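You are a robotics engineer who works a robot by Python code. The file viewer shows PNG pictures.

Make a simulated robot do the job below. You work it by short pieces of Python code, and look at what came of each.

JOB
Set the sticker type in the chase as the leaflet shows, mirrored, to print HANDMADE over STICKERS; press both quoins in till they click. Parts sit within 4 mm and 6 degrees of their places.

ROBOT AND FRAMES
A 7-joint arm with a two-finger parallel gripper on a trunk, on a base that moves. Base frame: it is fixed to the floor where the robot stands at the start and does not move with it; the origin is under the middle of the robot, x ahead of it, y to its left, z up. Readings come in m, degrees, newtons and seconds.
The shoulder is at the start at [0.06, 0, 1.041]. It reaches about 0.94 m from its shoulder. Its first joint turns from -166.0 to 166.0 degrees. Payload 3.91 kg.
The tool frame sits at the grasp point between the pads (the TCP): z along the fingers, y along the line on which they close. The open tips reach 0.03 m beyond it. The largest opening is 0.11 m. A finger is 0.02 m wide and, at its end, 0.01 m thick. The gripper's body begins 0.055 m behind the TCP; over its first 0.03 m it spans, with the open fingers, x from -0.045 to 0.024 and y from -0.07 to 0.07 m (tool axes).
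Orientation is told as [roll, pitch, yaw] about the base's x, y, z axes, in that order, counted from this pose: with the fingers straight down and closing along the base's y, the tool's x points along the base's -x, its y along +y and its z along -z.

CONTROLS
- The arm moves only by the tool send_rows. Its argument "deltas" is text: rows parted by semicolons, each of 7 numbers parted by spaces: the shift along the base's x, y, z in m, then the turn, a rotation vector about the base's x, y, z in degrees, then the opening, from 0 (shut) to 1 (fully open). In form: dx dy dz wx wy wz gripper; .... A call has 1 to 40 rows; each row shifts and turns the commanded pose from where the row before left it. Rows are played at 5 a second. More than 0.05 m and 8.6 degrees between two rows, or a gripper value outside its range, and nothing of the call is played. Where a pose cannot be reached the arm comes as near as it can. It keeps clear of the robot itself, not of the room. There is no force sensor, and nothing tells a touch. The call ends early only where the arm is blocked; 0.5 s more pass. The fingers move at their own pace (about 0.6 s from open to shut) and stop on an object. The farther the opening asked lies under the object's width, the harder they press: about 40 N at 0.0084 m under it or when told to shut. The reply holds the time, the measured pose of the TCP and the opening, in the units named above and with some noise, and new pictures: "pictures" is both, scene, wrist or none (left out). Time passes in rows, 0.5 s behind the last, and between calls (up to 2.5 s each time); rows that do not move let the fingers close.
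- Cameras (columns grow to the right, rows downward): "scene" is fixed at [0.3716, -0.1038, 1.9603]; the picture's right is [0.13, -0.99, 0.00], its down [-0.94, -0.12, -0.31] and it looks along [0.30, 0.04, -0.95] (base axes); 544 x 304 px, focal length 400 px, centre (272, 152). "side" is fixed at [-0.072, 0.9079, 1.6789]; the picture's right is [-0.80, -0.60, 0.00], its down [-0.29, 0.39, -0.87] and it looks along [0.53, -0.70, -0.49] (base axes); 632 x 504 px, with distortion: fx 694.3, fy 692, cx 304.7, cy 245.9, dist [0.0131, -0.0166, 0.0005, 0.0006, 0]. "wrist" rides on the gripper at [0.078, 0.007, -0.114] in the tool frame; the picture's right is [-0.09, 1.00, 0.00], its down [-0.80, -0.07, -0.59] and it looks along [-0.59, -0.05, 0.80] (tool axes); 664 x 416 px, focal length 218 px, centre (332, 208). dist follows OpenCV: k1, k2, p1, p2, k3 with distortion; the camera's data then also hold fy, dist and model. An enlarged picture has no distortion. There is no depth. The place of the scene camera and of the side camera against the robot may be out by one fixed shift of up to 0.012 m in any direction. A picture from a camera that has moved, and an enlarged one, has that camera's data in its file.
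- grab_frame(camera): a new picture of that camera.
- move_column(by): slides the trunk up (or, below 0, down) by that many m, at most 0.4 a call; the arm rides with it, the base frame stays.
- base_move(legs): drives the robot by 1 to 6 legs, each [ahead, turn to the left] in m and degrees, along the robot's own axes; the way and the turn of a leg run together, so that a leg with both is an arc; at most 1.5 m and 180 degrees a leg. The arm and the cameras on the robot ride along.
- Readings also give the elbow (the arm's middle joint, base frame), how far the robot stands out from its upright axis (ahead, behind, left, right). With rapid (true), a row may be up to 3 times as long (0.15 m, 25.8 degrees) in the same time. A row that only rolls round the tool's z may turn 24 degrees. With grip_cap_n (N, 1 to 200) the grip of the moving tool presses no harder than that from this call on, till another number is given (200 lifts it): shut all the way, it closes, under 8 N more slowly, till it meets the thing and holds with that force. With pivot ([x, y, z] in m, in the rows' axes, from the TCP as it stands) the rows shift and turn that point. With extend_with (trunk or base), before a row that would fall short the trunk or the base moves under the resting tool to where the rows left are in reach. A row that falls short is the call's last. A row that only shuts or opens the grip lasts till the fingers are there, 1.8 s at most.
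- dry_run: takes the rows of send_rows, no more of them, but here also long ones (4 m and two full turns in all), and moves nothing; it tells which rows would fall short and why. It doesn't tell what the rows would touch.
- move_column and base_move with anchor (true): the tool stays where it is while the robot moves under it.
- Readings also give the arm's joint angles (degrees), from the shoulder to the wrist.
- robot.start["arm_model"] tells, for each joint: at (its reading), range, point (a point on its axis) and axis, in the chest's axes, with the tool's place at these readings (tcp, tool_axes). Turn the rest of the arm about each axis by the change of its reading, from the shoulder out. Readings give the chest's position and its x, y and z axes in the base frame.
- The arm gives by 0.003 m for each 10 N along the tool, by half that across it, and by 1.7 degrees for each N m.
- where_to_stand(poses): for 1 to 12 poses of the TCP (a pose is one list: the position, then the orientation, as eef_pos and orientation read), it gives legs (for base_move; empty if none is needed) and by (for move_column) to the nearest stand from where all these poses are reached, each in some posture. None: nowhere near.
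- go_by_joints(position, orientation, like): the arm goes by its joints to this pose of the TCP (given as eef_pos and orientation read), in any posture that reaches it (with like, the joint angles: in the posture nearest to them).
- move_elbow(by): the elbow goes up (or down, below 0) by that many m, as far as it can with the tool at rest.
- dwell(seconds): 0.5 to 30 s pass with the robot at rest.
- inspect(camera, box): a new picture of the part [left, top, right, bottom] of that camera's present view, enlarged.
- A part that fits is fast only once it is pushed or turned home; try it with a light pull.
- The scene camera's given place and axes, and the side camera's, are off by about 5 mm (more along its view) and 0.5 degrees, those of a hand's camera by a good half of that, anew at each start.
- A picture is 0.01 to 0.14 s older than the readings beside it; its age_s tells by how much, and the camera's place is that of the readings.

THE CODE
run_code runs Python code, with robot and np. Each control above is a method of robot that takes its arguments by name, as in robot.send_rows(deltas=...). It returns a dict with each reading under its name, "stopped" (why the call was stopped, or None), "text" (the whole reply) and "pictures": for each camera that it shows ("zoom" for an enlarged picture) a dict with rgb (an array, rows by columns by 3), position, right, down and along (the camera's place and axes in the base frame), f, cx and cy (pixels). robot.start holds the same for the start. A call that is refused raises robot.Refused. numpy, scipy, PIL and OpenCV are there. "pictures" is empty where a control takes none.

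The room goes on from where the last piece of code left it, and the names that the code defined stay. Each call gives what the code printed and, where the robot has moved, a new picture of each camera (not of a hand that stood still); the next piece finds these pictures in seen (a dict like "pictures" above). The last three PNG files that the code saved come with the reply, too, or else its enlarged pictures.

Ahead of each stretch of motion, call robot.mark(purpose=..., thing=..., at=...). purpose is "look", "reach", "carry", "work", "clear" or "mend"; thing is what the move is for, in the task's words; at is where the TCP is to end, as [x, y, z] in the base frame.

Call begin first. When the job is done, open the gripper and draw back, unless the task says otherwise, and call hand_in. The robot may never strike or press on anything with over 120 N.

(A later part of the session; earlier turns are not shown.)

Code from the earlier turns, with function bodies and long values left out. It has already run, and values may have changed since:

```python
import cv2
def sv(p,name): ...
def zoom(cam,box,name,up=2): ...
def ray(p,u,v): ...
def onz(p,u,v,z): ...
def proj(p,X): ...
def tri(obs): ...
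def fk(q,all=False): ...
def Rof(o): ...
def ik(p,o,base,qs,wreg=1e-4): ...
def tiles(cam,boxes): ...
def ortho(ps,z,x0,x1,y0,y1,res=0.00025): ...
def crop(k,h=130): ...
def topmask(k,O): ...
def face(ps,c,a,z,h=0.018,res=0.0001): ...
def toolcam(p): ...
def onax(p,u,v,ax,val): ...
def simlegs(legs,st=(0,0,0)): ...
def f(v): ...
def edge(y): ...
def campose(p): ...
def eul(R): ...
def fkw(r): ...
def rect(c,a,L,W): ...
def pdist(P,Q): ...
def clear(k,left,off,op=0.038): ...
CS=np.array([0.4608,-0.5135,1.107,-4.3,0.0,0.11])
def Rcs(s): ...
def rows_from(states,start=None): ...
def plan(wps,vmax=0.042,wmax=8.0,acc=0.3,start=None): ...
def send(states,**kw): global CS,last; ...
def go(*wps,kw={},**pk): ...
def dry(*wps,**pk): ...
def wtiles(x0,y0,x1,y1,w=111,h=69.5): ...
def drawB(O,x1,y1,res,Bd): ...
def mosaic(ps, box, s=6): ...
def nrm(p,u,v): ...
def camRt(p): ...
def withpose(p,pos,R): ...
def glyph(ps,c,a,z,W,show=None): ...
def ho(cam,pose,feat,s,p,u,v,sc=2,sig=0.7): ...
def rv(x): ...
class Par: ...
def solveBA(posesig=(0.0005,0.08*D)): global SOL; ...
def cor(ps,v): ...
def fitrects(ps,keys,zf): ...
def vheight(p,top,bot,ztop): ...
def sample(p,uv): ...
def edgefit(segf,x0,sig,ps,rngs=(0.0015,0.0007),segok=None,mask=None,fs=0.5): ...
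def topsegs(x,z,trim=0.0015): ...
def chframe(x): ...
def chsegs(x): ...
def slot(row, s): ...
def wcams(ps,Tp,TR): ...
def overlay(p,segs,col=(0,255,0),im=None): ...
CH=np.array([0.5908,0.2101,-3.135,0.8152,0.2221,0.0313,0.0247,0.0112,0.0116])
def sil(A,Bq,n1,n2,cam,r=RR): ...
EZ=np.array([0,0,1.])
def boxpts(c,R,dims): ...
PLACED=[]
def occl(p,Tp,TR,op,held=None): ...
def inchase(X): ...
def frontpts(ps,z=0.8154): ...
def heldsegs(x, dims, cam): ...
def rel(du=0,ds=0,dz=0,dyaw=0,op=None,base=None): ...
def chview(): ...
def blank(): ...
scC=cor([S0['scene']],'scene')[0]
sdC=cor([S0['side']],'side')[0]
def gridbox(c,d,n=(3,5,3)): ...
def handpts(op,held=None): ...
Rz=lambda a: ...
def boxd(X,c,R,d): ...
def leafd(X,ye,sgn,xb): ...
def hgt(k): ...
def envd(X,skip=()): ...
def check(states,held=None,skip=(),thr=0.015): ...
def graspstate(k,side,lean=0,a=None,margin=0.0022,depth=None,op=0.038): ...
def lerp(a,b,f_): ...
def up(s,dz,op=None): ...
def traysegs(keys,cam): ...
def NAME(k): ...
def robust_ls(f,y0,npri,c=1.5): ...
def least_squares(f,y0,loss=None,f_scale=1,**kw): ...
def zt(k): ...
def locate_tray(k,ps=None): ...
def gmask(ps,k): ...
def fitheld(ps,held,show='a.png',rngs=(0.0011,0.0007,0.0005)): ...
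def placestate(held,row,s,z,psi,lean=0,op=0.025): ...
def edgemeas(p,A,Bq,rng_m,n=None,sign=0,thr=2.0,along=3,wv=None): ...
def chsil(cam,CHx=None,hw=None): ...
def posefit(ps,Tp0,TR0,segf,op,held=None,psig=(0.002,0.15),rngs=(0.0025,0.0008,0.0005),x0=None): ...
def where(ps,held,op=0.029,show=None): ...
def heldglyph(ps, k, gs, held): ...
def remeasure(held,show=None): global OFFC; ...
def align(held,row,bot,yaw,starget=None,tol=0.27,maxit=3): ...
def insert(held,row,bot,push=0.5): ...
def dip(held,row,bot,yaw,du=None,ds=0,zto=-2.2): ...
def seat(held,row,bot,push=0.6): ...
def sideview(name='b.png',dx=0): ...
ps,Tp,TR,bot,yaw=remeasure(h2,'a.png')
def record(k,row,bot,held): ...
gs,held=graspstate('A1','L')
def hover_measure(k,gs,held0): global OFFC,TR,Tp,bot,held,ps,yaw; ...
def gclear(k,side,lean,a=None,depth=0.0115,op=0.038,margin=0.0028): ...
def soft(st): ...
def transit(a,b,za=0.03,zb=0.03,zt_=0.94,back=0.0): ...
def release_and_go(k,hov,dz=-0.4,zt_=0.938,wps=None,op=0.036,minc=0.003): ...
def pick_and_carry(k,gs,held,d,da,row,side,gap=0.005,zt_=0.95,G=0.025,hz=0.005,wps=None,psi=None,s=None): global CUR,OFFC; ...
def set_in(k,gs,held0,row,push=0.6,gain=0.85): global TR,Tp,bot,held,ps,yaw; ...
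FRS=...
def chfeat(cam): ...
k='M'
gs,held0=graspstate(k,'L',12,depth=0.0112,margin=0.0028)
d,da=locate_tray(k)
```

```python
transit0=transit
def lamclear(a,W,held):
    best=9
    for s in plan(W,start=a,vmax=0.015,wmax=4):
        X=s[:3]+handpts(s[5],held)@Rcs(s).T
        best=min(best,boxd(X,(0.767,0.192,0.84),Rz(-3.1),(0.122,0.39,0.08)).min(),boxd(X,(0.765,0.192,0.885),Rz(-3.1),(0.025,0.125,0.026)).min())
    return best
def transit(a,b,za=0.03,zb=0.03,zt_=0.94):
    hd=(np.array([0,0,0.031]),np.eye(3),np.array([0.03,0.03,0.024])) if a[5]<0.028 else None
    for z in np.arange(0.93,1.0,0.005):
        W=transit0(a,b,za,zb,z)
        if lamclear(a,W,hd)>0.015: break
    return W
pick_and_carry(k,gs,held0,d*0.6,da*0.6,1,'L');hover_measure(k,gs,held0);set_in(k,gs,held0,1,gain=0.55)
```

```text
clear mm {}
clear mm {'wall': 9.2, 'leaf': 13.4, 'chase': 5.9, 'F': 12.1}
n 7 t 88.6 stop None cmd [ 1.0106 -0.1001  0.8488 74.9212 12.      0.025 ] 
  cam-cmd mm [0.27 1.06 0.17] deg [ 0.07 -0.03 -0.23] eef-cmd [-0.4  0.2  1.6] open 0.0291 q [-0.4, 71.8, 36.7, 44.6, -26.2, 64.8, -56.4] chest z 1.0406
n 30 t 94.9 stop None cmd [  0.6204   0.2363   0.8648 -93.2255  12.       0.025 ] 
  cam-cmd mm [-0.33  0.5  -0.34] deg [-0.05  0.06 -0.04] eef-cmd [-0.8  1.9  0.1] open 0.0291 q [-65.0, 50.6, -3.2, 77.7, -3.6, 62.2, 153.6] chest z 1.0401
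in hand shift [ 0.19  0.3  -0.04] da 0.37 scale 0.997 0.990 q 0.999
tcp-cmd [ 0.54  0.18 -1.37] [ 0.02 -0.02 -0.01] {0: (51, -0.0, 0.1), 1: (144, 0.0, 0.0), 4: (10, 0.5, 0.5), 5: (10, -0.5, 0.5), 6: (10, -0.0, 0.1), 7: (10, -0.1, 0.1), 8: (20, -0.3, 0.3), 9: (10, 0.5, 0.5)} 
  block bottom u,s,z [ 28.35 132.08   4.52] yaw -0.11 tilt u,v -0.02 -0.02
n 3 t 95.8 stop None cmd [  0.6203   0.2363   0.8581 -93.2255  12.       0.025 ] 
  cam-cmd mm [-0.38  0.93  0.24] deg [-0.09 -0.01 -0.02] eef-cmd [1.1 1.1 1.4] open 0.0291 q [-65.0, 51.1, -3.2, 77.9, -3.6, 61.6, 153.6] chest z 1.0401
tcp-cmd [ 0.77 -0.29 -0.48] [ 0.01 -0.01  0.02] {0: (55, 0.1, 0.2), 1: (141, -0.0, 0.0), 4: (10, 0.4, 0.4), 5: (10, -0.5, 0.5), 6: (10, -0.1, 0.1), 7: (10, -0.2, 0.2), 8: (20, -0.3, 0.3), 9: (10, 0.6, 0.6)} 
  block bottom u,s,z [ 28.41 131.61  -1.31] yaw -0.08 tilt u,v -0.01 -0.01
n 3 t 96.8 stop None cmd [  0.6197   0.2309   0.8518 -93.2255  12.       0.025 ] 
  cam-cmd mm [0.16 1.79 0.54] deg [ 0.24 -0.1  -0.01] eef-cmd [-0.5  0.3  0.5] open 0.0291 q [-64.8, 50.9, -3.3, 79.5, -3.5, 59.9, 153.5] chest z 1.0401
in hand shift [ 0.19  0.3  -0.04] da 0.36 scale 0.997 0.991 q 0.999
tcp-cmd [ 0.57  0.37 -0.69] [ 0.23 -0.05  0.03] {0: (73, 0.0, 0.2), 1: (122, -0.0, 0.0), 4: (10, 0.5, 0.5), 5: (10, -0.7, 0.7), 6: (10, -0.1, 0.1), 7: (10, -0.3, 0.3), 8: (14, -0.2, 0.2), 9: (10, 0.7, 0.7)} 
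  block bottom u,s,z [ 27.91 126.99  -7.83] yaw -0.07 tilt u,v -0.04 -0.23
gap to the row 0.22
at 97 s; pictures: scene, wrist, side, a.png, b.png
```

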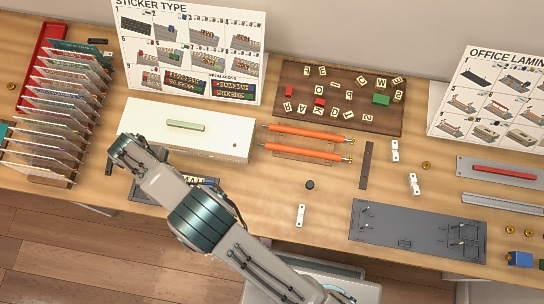

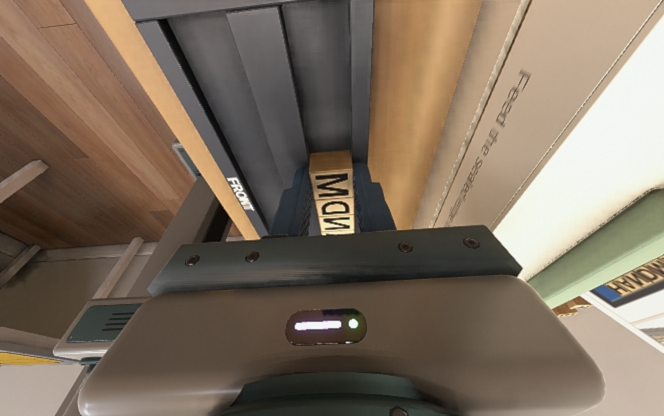

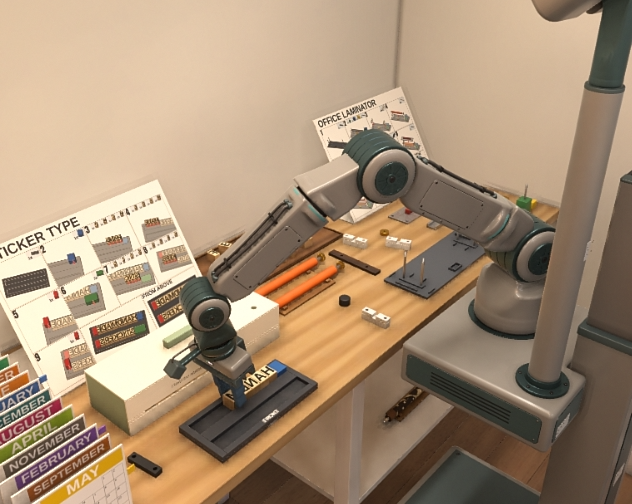

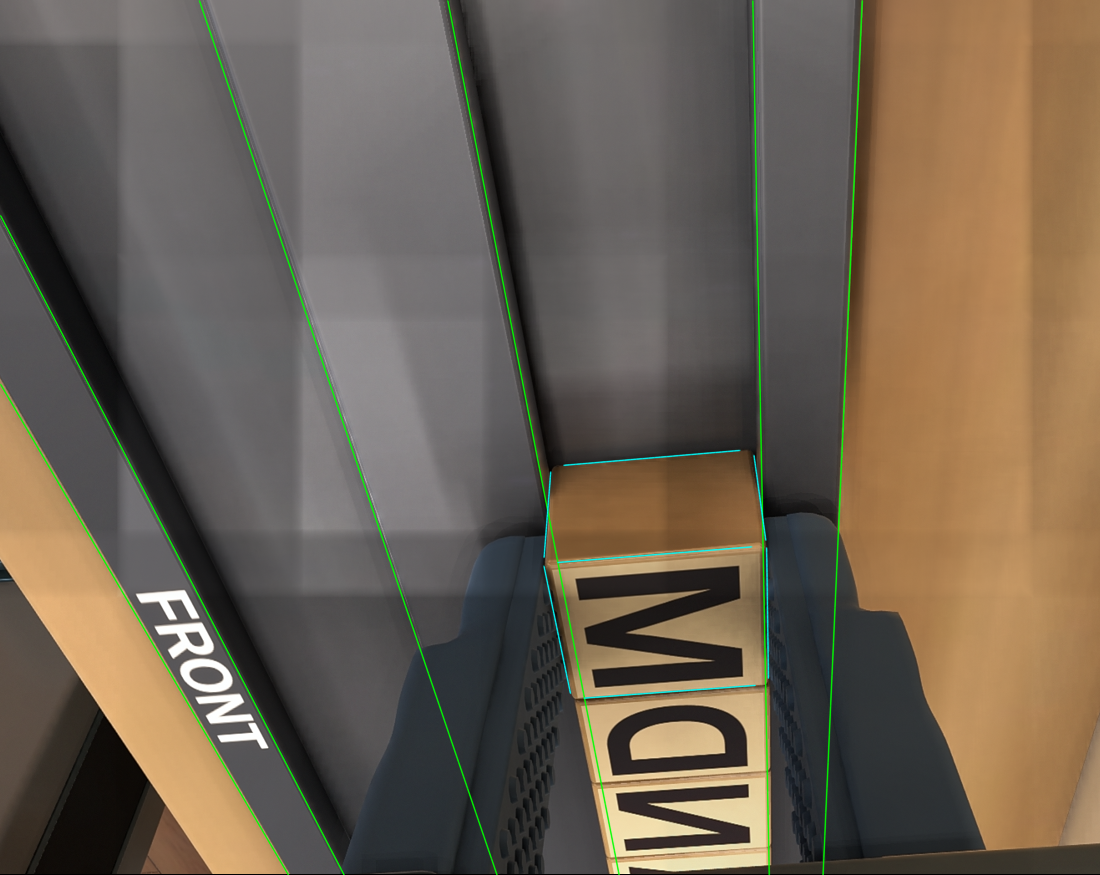

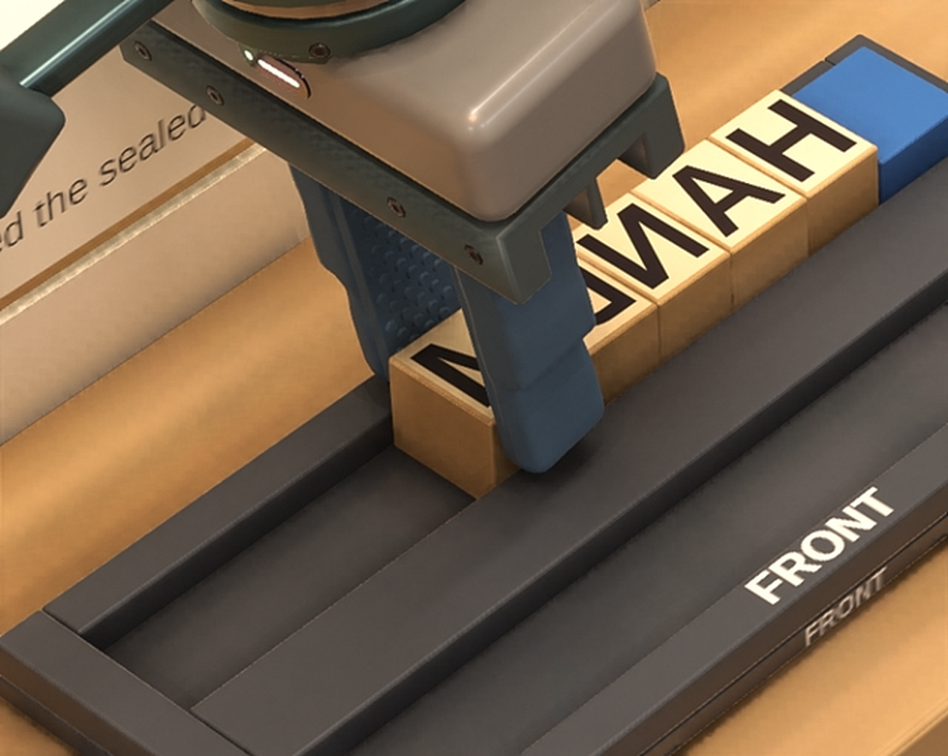

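```python
record('M',1,bot,held)
k='A2';gs,held0=graspstate(k,'R',0,margin=0.0025)
release_and_go(k,up(gs,0.02),dz=0)
d,da=locate_tray(k)
assert np.linalg.norm(d)<0.003 and abs(da)<1.5
pick_and_carry(k,gs,held0,d*0.6,da*0.6,1,'R');hover_measure(k,gs,held0);sideview();
```

```text
row 1 ends at 140.34
clear mm {'chase': 4.7, 'A2': 10.3}
n 1 t 97.4 stop None cmd [  0.6197   0.2309   0.8518 -93.2255  12.       0.036 ] 
  cam-cmd mm [-0.84 -0.58 -0.69] deg [-0.28 -0.2   0.01] eef-cmd [ 1.2 -0.3  0.7] open 0.0361 q [-65.0, 51.0, -3.4, 79.3, -3.7, 60.3, 153.6] chest z 1.0401
n 18 t 101.5 stop None cmd [  0.8826  -0.1306   0.8681 -99.831    0.       0.038 ] 
  cam-cmd mm [-1.02  1.25  1.59] deg [-0.09  0.23  0.08] eef-cmd [0.3 0.2 0.2] open 0.0382 q [-17.9, 46.6, -3.5, 84.2, 3.3, 49.5, 108.8] chest z 1.0412
A2 seen off by [ 0.36  0.9  -0.  ] da -0.37 scale 0.997 q 0.999
clear mm {}
clear mm {'chase': 5.9, 'R': 14.9}
n 7 t 103.5 stop None cmd [   0.883    -0.1303    0.8481 -100.0548    0.        0.025 ] 
  cam-cmd mm [-0.03  2.44 -0.66] deg [-0.16  0.11 -0.18] eef-cmd [-0.5  1.2  0.5] open 0.0293 q [-18.2, 48.5, -3.6, 84.4, 3.7, 47.2, 109.2] chest z 1.0412
n 32 t 110.1 stop None cmd [ 0.6215  0.2561  0.8641 86.7745  0.      0.025 ] 
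  cam-cmd mm [2.71 0.86 0.27] deg [-0.03 -0.06 -0.11] eef-cmd [ 0.9  1.3 -0.4] open 0.0293 q [-39.4, 53.6, 37.0, 82.9, -35.9, 55.7, -5.3] chest z 1.0411
in hand shift [-1.08 -0.23  0.  ] da 0.09 scale 1.005 0.995 q 0.999
tcp-cmd [ 1.1   0.38 -0.51] [ 0.04 -0.01 -0.06] {0: (61, 0.0, 0.1), 1: (88, -0.0, 0.0), 4: (5, 0.3, 0.3), 5: (5, 0.1, 0.1), 6: (10, -0.3, 0.3), 7: (10, 0.1, 0.2), 8: (10, -0.2, 0.2), 9: (5, 0.4, 0.4)} 
  block bottom u,s,z [ 28.89 158.18   5.39] yaw -0.16 tilt u,v -0.01 -0.04
at 110 s; pictures: scene, wrist, side, a.png, b.png
```

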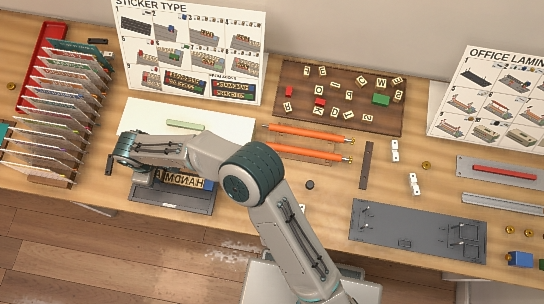

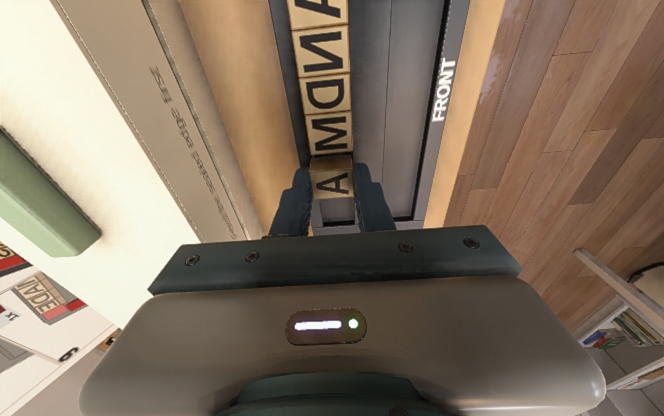

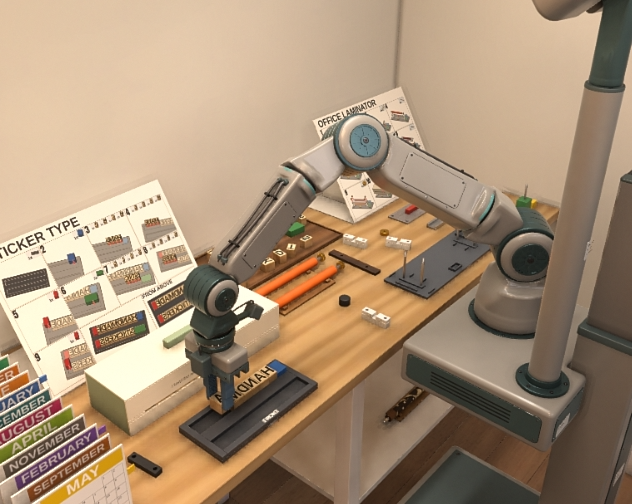

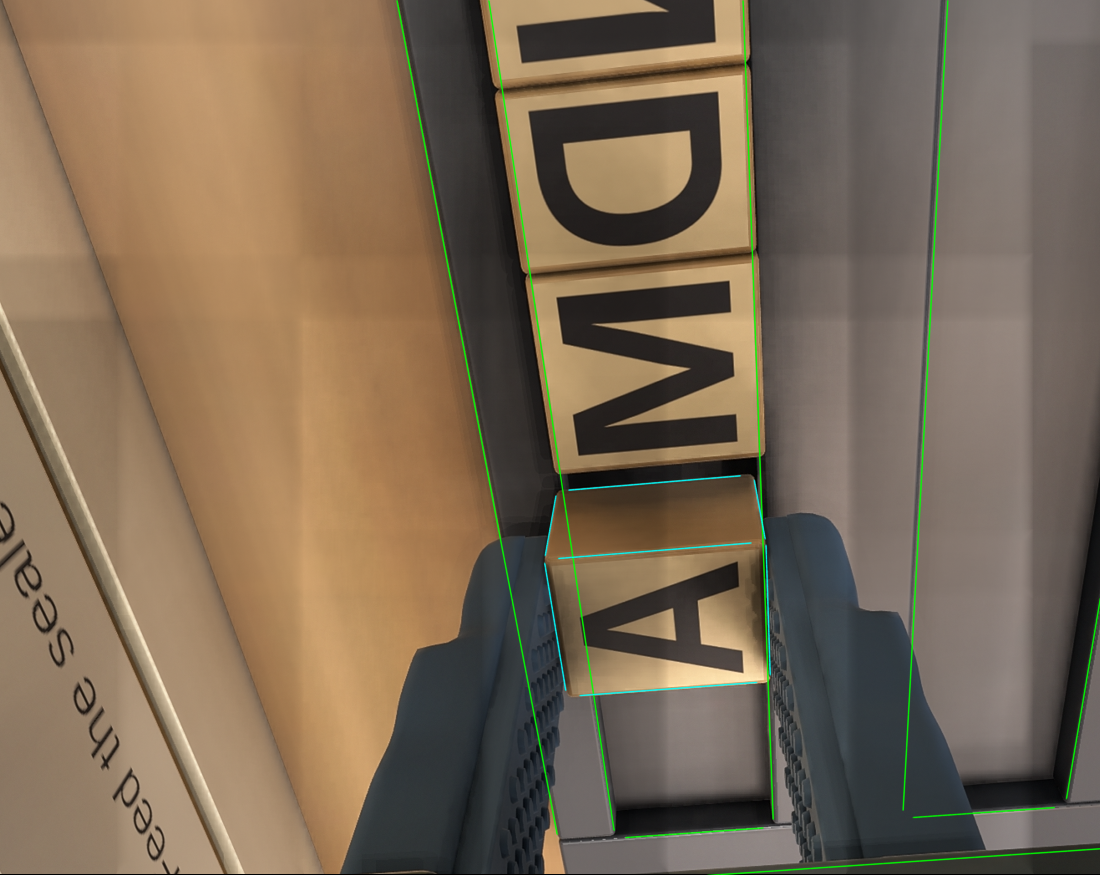

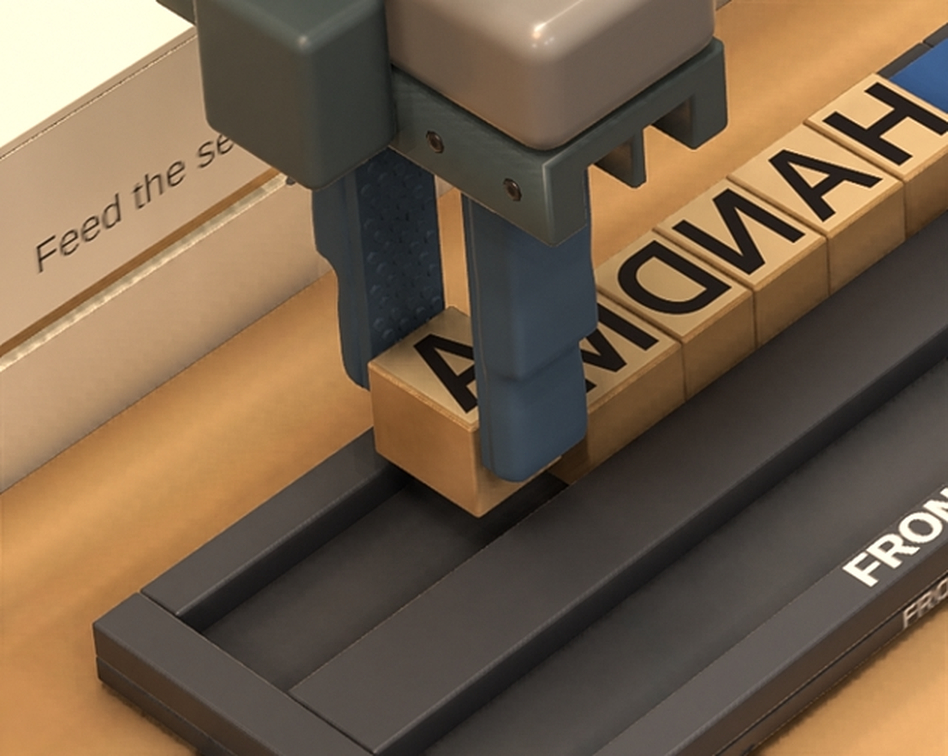

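```python
set_in(k,gs,held0,1,gain=0.7)
```

```text
n 3 t 111.0 stop None cmd [ 0.6209  0.2561  0.8565 86.7745  0.      0.025 ] 
  cam-cmd mm [1.91 0.25 0.07] deg [-0.07  0.12 -0.07] eef-cmd [ 1.8 -0.4 -0.7] open 0.0293 q [-39.6, 54.2, 36.6, 83.2, -36.2, 54.9, -5.0] chest z 1.0411
tcp-cmd [ 0.82 -0.04 -0.88] [ 0.01 -0.07 -0.07] {0: (53, 0.0, 0.1), 1: (85, -0.0, 0.0), 4: (5, 0.6, 0.6), 5: (5, -0.5, 0.5), 6: (9, -0.7, 0.7), 7: (10, 0.2, 0.3), 8: (5, -0.2, 0.2), 9: (10, 0.5, 0.5)} 
  block bottom u,s,z [ 28.06 157.72  -2.57] yaw -0.17 tilt u,v -0.07 -0.01
n 3 t 111.9 stop None cmd [ 0.6205  0.2496  0.8515 86.7745  0.      0.025 ] 
  cam-cmd mm [ 1.33  1.69 -0.39] deg [ 0.07  0.03 -0.17] eef-cmd [2.5 1.2 0.7] open 0.0293 q [-39.1, 53.9, 36.3, 84.7, -36.4, 53.5, -4.8] chest z 1.0411
in hand shift [-1.08 -0.23  0.  ] da 0.11 scale 1.006 0.996 q 0.999
tcp-cmd [ 1.2   0.62 -0.5 ] [ 0.14 -0.03 -0.09] {0: (50, -0.0, 0.1), 1: (80, -0.0, 0.0), 4: (5, 0.7, 0.7), 5: (5, -0.6, 0.6), 6: (5, -0.8, 0.8), 7: (5, 0.4, 0.4), 8: (5, -0.2, 0.2), 9: (5, 0.4, 0.4)} 
  block bottom u,s,z [ 28.33 151.92  -7.22] yaw -0.19 tilt u,v -0.03 -0.14
gap to the row 0.18
at 112 s; pictures: scene, wrist, side, a.png, b.png
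```

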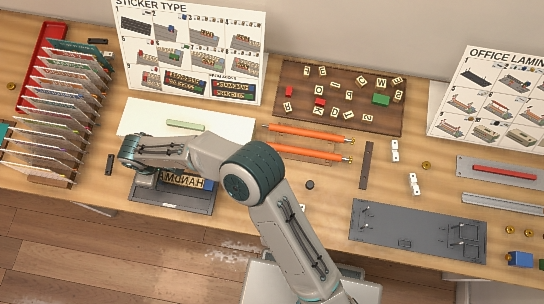

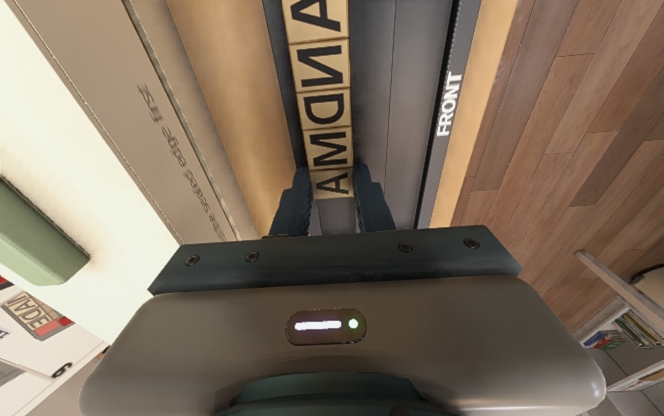

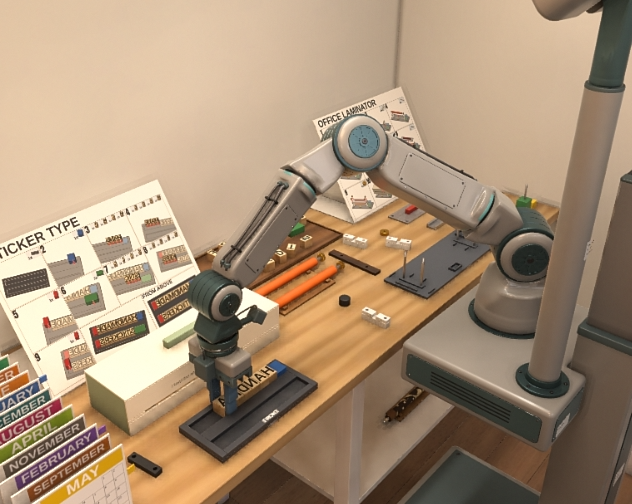

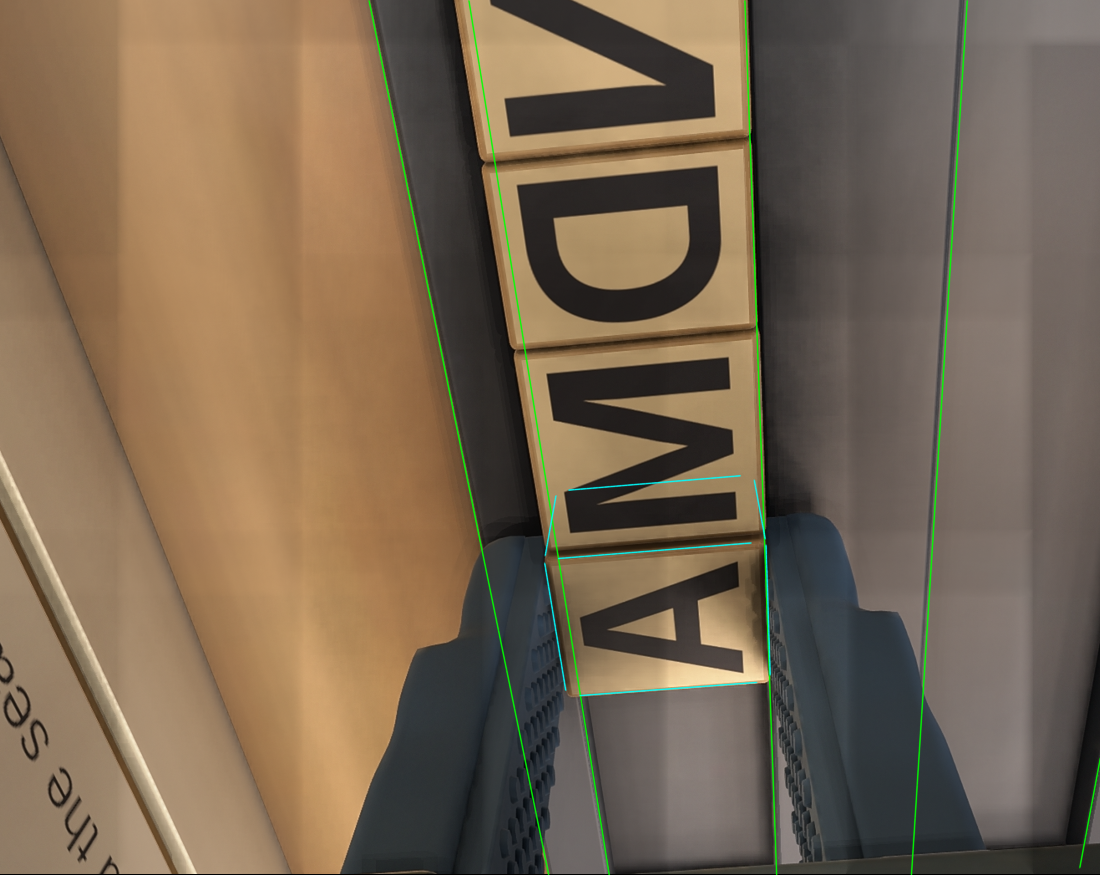

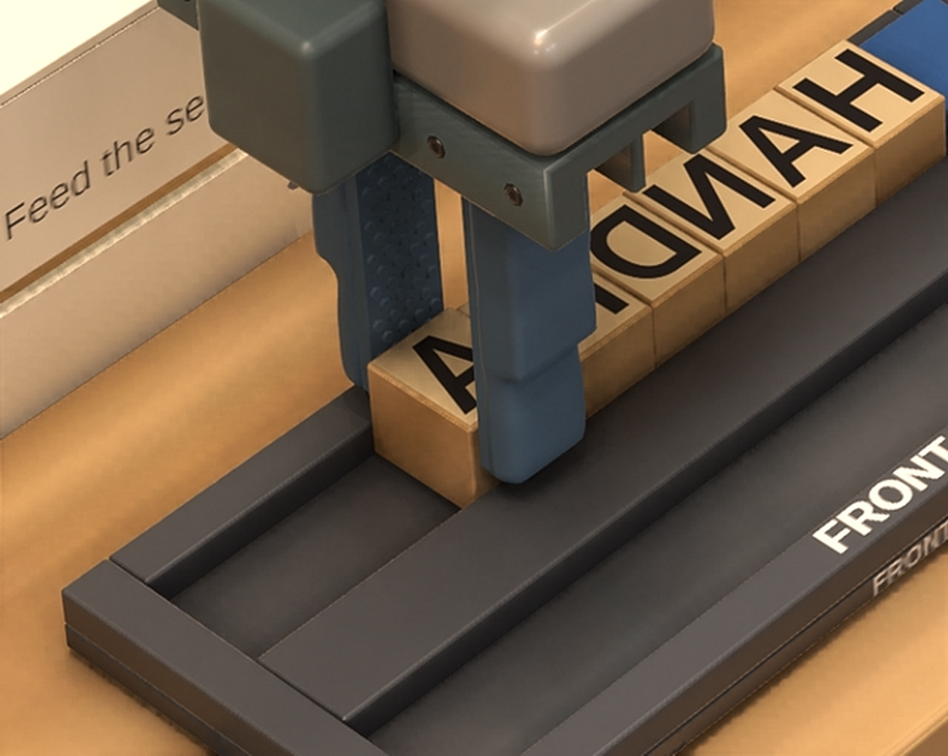

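```python
print([onz(scC,u_,v_,z) for u_,v_,z in [(70,187,0.80),(90,130,0.80),(82,152,0.93),(109,58,0.93),(82,152,0.88)]],tri([(scC,82,152),(sdC,122,445)]))
envd0=envd
def envd(X,skip=()):
    d=envd0(X,skip);d['rack']=float(boxd(X,(0.76,0.56,0.89),Rz(-3.1),(0.46,0.24,0.18)).min());return d
record('A2',1,bot,held)
k='D2';gs,held0=graspstate(k,'L',0,margin=0.0025)
release_and_go(k,up(gs,0.02),dz=-0.5)
d,da=locate_tray(k)
assert np.linalg.norm(d)<0.003 and abs(da)<1.5
pick_and_carry(k,gs,held0,d*0.5,da*0.6,1,'L');hover_measure(k,gs,held0);set_in(k,gs,held0,1,gain=0.6,push=0.9)
```

```text
[array([0.5606, 0.5185, 0.8   ]), array([0.7423, 0.5079, 0.8   ]), array([0.6367, 0.4434, 0.93  ]), array([0.9248, 0.4435, 0.93  ]), array([0.6495, 0.4701, 0.88  ])] (array([0.6408, 0.4613, 0.8865]), [np.float64(0.00784260592414013), np.float64(0.007842605924140385)])
row 1 ends at 163.32
clear mm {'chase': 5.3, 'D2': 10.3}
n 1 t 112.5 stop None cmd [ 0.6205  0.2496  0.851  86.7745  0.      0.036 ] 
  cam-cmd mm [ 2.59  0.1  -0.05] deg [ 0.02 -0.05 -0.09] eef-cmd [ 0.8 -0.1  1.8] open 0.0359 q [-39.1, 53.8, 36.3, 85.0, -36.4, 53.4, -4.7] chest z 1.0411
n 21 t 117.0 stop None cmd [ 0.8839 -0.2324  0.8681 76.6315  0.      0.038 ] 
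  cam-cmd mm [ 1.84 -0.5  -0.57] deg [-0.11  0.04  0.09] eef-cmd [-0.1  0.4 -0.6] open 0.037 q [16.7, 50.9, 35.5, 86.8, -34.3, 53.7, -51.5] chest z 1.0407
D2 seen off by [-0.53  0.23  0.  ] da -0.01 scale 1.001 q 0.999
clear mm {}
clear mm {'chase': 5.9, 'T': 14.1}
n 7 t 118.8 stop None cmd [ 0.8838 -0.2325  0.8481 76.6239  0.      0.025 ] 
  cam-cmd mm [ 1.98 -0.45  0.22] deg [-0.18  0.1   0.09] eef-cmd [-0.1  0.2  1.7] open 0.0292 q [16.2, 52.5, 34.5, 87.1, -35.1, 51.7, -51.0] chest z 1.0407
n 30 t 125.0 stop None cmd [  0.6228   0.279    0.8641 -93.2255   0.       0.025 ] 
  cam-cmd mm [0.3  1.66 0.33] deg [-0.17  0.04  0.16] eef-cmd [0.4 0.9 0.8] open 0.0292 q [-62.0, 50.3, 1.7, 77.4, -1.6, 52.3, 152.8] chest z 1.04
in hand shift [0.13 0.2  0.  ] da 0.18 scale 0.997 0.998 q 0.999
tcp-cmd [ 0.52  0.31 -0.16] [-0.1   0.05  0.25] {0: (22, -0.1, 0.1), 1: (103, 0.0, 0.0), 2: (76, -0.0, 0.0), 8: (10, -0.2, 0.2), 9: (8, 0.4, 0.4)} 
  block bottom u,s,z [ 28.29 178.79   5.75] yaw 0.15 tilt u,v 0.04 0.11
n 3 t 125.9 stop None cmd [  0.6226   0.279    0.8562 -93.2255   0.       0.025 ] 
  cam-cmd mm [0.11 1.41 0.44] deg [-0.14  0.01  0.16] eef-cmd [1.8 1.7 2. ] open 0.0292 q [-62.1, 50.9, 1.6, 77.6, -1.6, 51.5, 152.7] chest z 1.04
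tcp-cmd [ 0.81 -0.22 -0.02] [-0.08  0.07  0.25] {0: (19, 0.0, 0.1), 1: (94, 0.0, 0.0), 2: (75, -0.0, 0.1), 8: (10, 0.0, 0.0)} 
  block bottom u,s,z [ 28.42 178.3   -2.06] yaw 0.15 tilt u,v 0.07 0.09
n 3 t 126.8 stop None cmd [  0.622    0.2734   0.8506 -93.2255   0.       0.025 ] 
  cam-cmd mm [-0.27  3.15 -0.56] deg [0.12 0.03 0.27] eef-cmd [0.3 1.5 0.6] open 0.0292 q [-61.9, 50.7, 1.6, 79.2, -1.5, 49.9, 152.5] chest z 1.04
in hand shift [0.13 0.2  0.  ] da 0.19 scale 0.997 0.998 q 0.999
tcp-cmd [ 0.18  0.64 -0.5 ] [0.08 0.02 0.28] {0: (22, -0.0, 0.1), 1: (81, -0.0, 0.0), 2: (73, -0.0, 0.1), 8: (10, -0.1, 0.1)} 
  block bottom u,s,z [ 27.48 173.56  -8.09] yaw 0.18 tilt u,v 0.03 -0.08
gap to the row 0.04
at 127 s; pictures: scene, wrist, side, a.png, b.png
```

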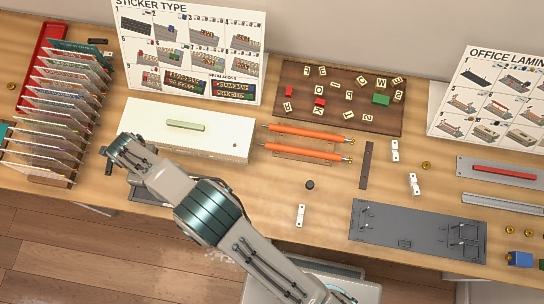

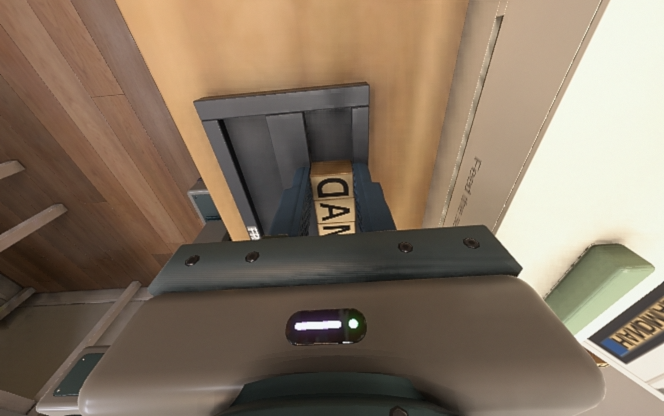

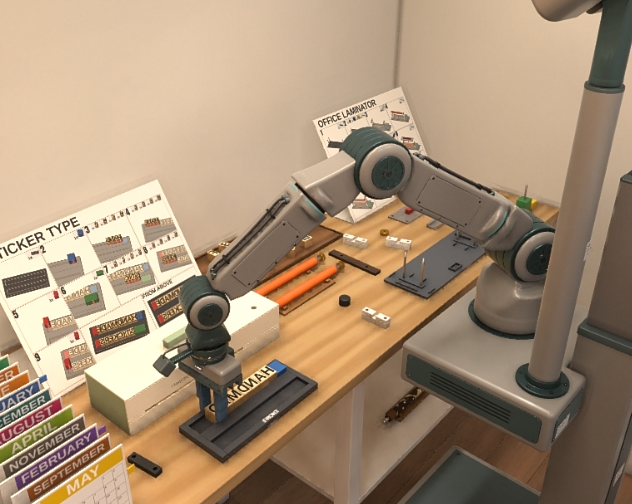

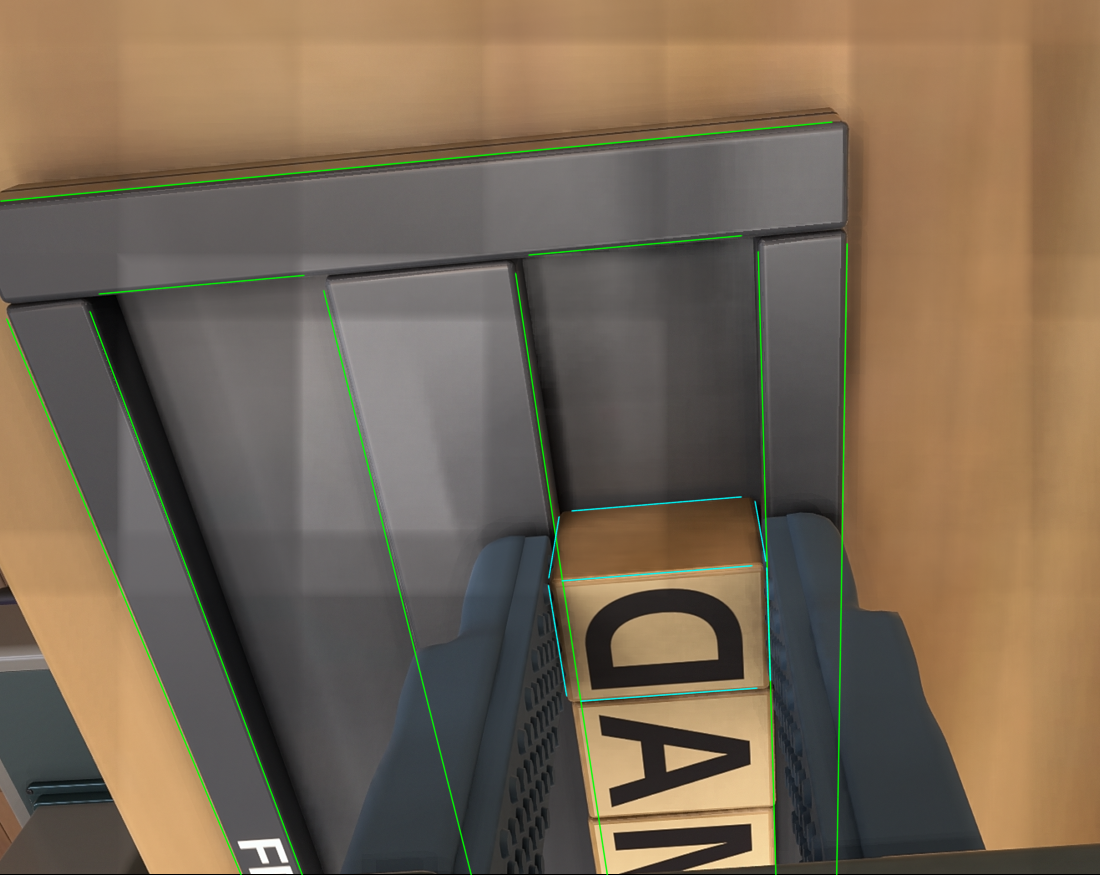

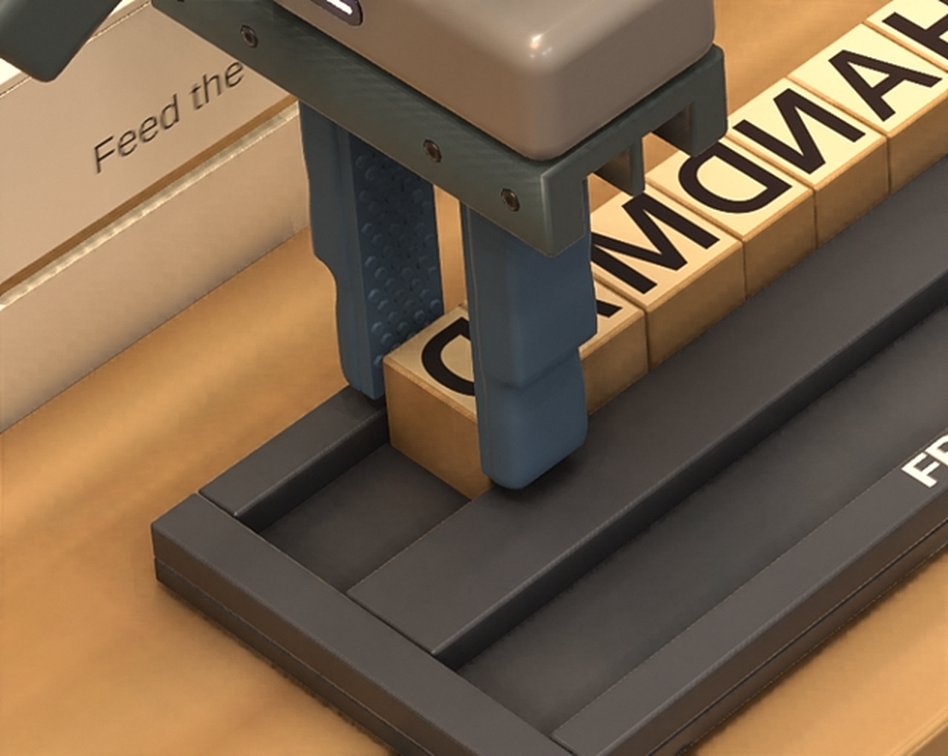

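```python
record('D2',1,bot,held)
k='E2';gs,held0=graspstate(k,'R',20,depth=0.0115,op=0.0355,margin=0.0028)
print(robot.dry_run(deltas=rows_from(plan(transit(CS,up(gs,0.02))+[gs])))['text'])
release_and_go(k,up(gs,0.02),dz=0,minc=0.006)
d,da=locate_tray(k);sideview();
```

```text
row 1 ends at 183.76
every row is in reach
clear mm {'wall': 10.1, 'chase': 4.9, 'W': 14.0, 'E2': 8.9}
n 1 t 127.8 stop None cmd [  0.622    0.2734   0.8506 -93.2255   0.       0.036 ] 
  cam-cmd mm [-1.05  1.14 -1.57] deg [ 0.05  0.02 -0.33] eef-cmd [0.7 1.3 0.8] open 0.0361 q [-62.0, 50.7, 1.4, 79.3, -1.4, 49.9, 152.9] chest z 1.04
n 27 t 133.5 stop None cmd [ 1.0137 -0.4167  0.8687 32.5193 20.      0.0355] 
  cam-cmd mm [ 0.41 -0.55  1.36] deg [ 0.05 -0.07 -0.14] eef-cmd [1.1 0.1 1.8] open 0.0361 q [28.1, 66.4, 35.5, 54.4, -20.9, 52.2, -41.4] chest z 1.0399
E2 seen off by [-0.33  0.29 -0.  ] da 0.19 scale 0.995 q 0.999
at 134 s; pictures: scene, wrist, side, a.png, b.png
```

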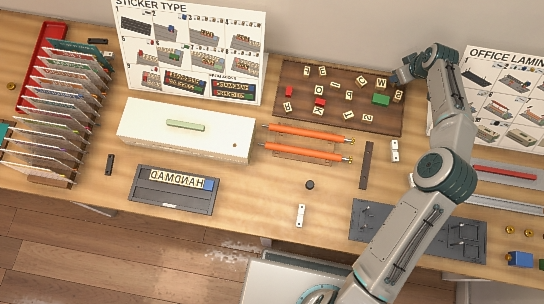

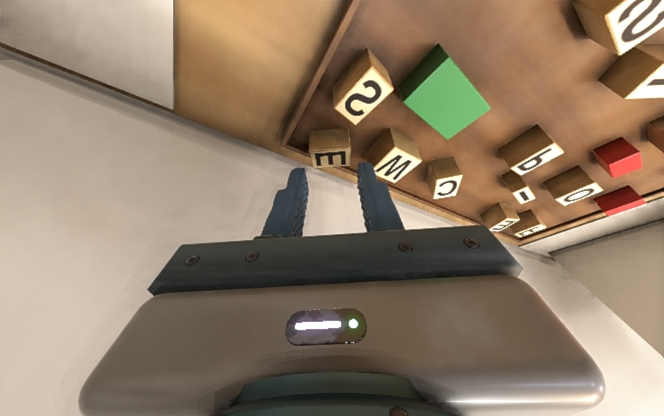

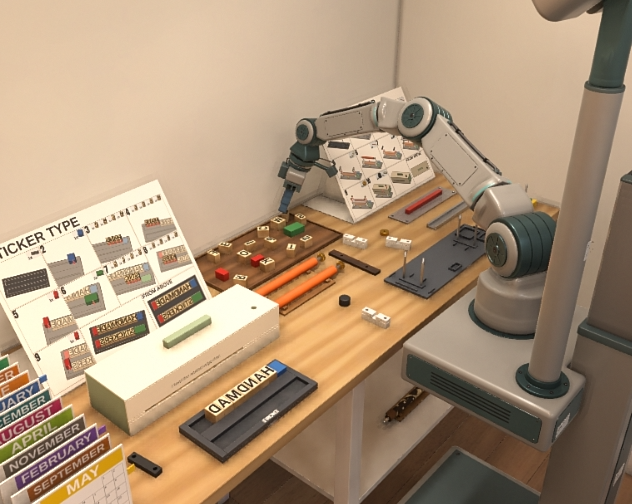

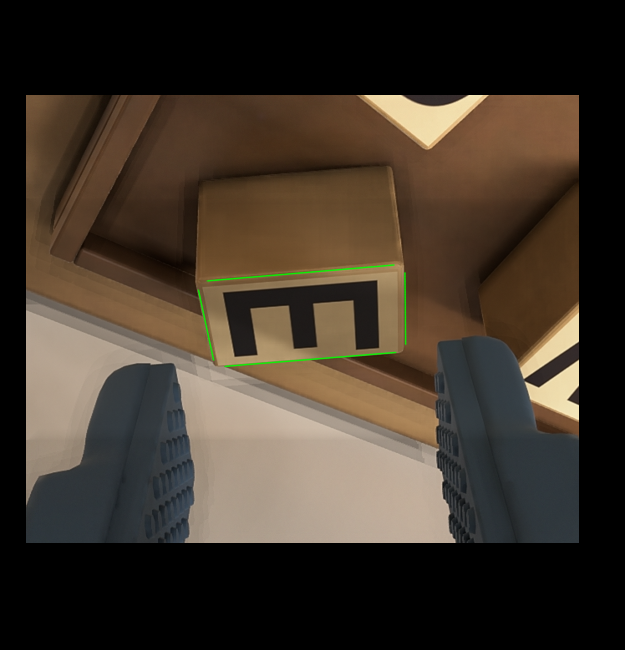

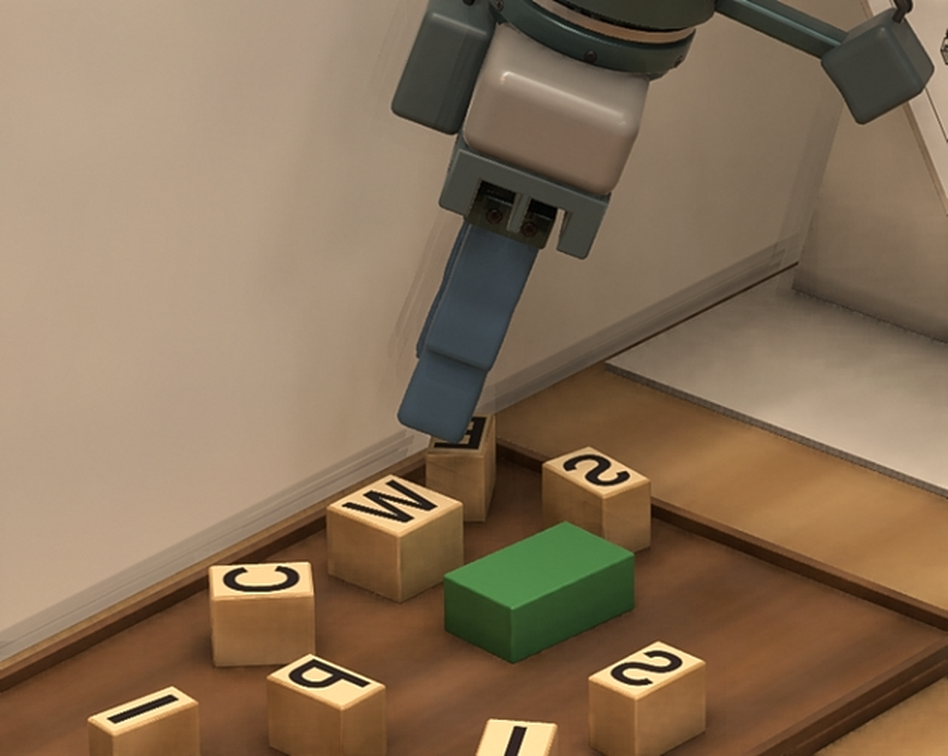

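```python
OFFC0=np.array([0.0008,0.0002,-0.0006])
d2=d*0.6+np.array([0.0002,-0.0003,-0.0004])
pick_and_carry(k,gs,held0,d2,da*0.6,1,'R',G=0.0235);hover_measure(k,gs,held0);sideview();
```

```text
clear mm {'W': 2.2}
clear mm {'wall': 9.8, 'chase': 5.6, 'W': 7.8}
n 7 t 135.4 stop None cmd [ 1.0139 -0.4171  0.8483 32.6346 20.      0.0235] 
  cam-cmd mm [ 1.57 -0.98  1.41] deg [ 0.04  0.01 -0.21] eef-cmd [ 1.2 -0.5  2.4] open 0.0291 q [27.8, 68.2, 35.0, 53.9, -21.1, 51.0, -41.8] chest z 1.0399
n 28 t 141.3 stop None cmd [ 0.6229  0.293   0.8644 86.7745 20.      0.0235] 
  cam-cmd mm [0.93 0.88 0.6 ] deg [ 0.08 -0.14 -0.19] eef-cmd [-0.2 -1.   0.5] open 0.0291 q [-35.9, 51.0, 37.4, 91.2, -35.2, 31.0, -5.5] chest z 1.0396
in hand shift [ 0.58  0.34 -0.21] da 0.55 scale 0.995 0.997 q 0.999
Traceback (most recent call last):
  File "code61", line 4, in <module>
    pick_and_carry(k,gs,held0,d2,da*0.6,1,'R',G=0.0235);hover_measure(k,gs,held0);sideview();
                                                        ~~~~~~~~~~~~~^^^^^^^^^^^^
  File "code48", line 5, in hover_measure
    ps=chview();held=heldglyph(ps,k,gs,held0);Tp,TR,bot,yaw=where(ps,held,show='a.png');bot=bot*1e3;OFFC=Tp-CS[:3]
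                                                            ~~~~~^^^^^^^^^^^^^^^^^^^^^^
  File "code44", line 54, in where
    Tp,TR,x,info=posefit(ps,CS[:3]+OFFC,Rcs(CS),chfeat,op,held,rngs=(0.003,0.0012,0.0006))
                 ~~~~~~~^^^^^^^^^^^^^^^^^^^^^^^^^^^^^^^^^^^^^^^^^^^^^^^^^^^^^^^^^^^^^^^^^^
  File "code44", line 50, in posefit
    e=r.fun[len(x):];idx=np.concatenate([[i]*len(t) for p,i,t,uv,nn in M])
                         ~~~~~~~~~~~~~~^^^^^^^^^^^^^^^^^^^^^^^^^^^^^^^^^^^
ValueError: need at least one array to concatenate
at 141 s; pictures: scene, wrist, side, 910_zoom.png, 911_zoom.png, 912_zoom.png
```

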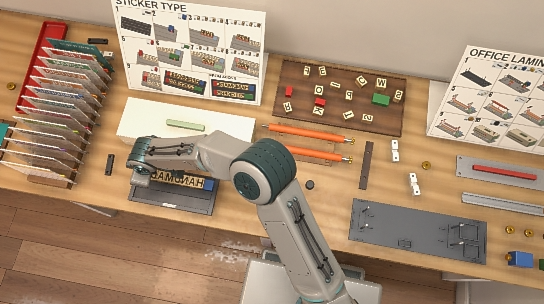

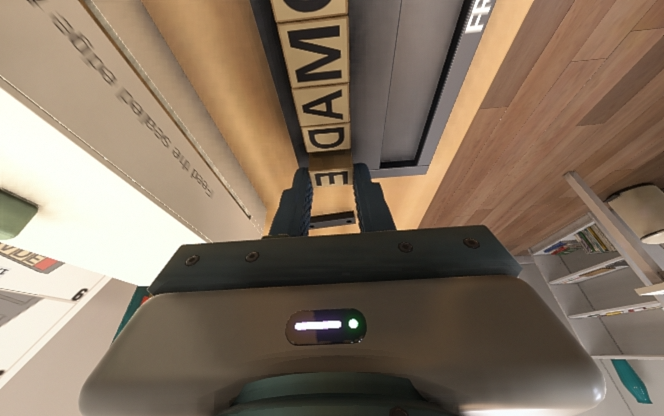

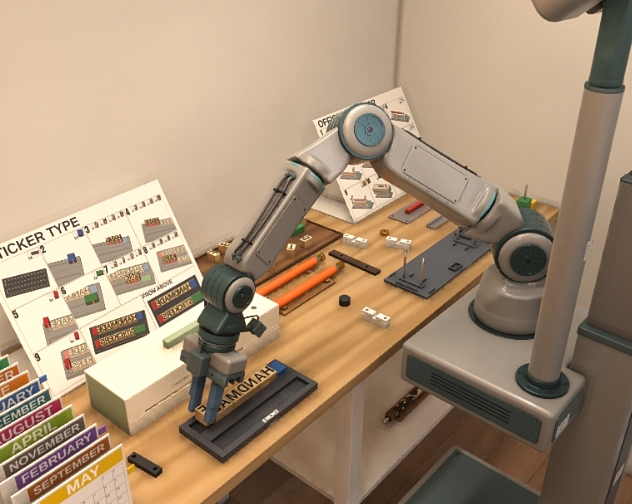

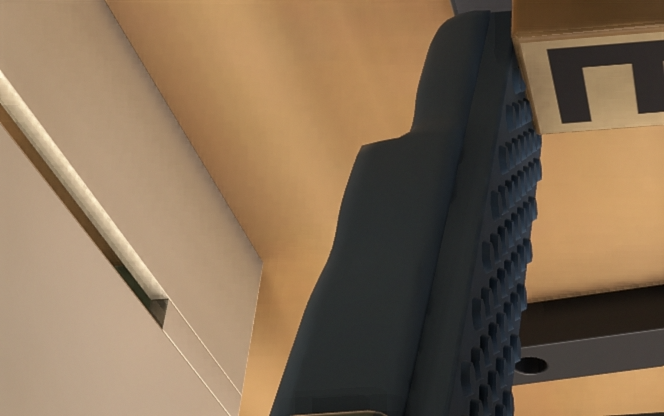

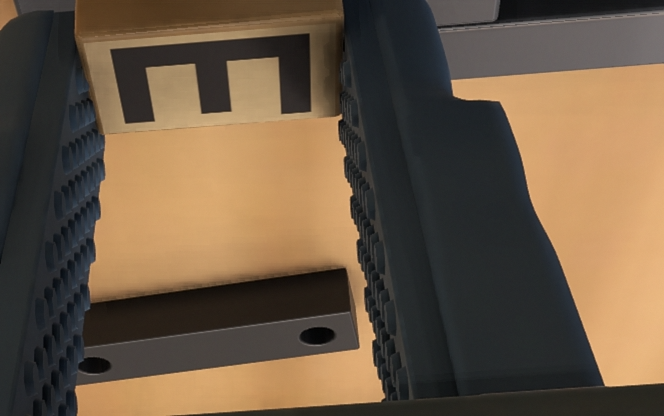

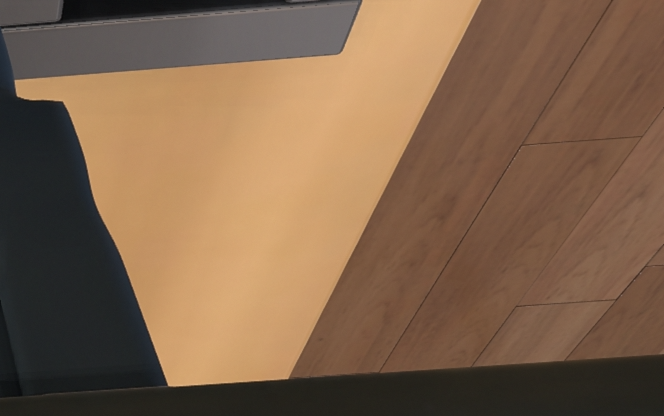

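```python
def occl(p,Tp,TR,op,held=None):
    m=np.zeros(p['rgb'].shape[:2],np.uint8)
    bx=[boxpts(Tp+TR@np.array([0,s*(op/2+0.008),-0.0125]),TR,np.array([0.022,0.019,0.087])) for s in(1,-1)]
    bx.append(boxpts(Tp+TR@np.array([0,0,-0.075]),TR,np.array([0.05,0.114,0.042])))
    if held is not None: bx.append(boxpts(Tp+TR@held[0],TR@held[1],held[2]+0.003))
    bx+= [b_ for b_ in [boxpts(c,R,d+0.002) for c,R,d in PLACED] if ((b_-p['position'])@p['along']).min()>0.04]
    for X in bx: cv2.fillConvexPoly(m,cv2.convexHull(np.clip(proj(p,X),-2e4,2e4).astype(np.int32)),1)
    return m
def chview(): return wtiles(130,0,530,235)
hover_measure(k,gs,held0);sideview();
```

```text
in hand shift [ 0.58  0.34 -0.21] da 0.53 scale 0.996 0.996 q 0.999
tcp-cmd [-0.26 -0.73 -0.16] [ 0.11  0.   -0.05] {0: (57, -0.1, 0.2), 1: (58, 0.0, 0.1), 2: (36, -0.1, 0.1), 8: (5, -0.9, 0.9), 9: (5, 1.0, 1.0)} 
  block bottom u,s,z [ 26.98 196.1    5.44] yaw -0.15 tilt u,v 0.01 -0.11
at 141 s; pictures: a.png, b.png
```

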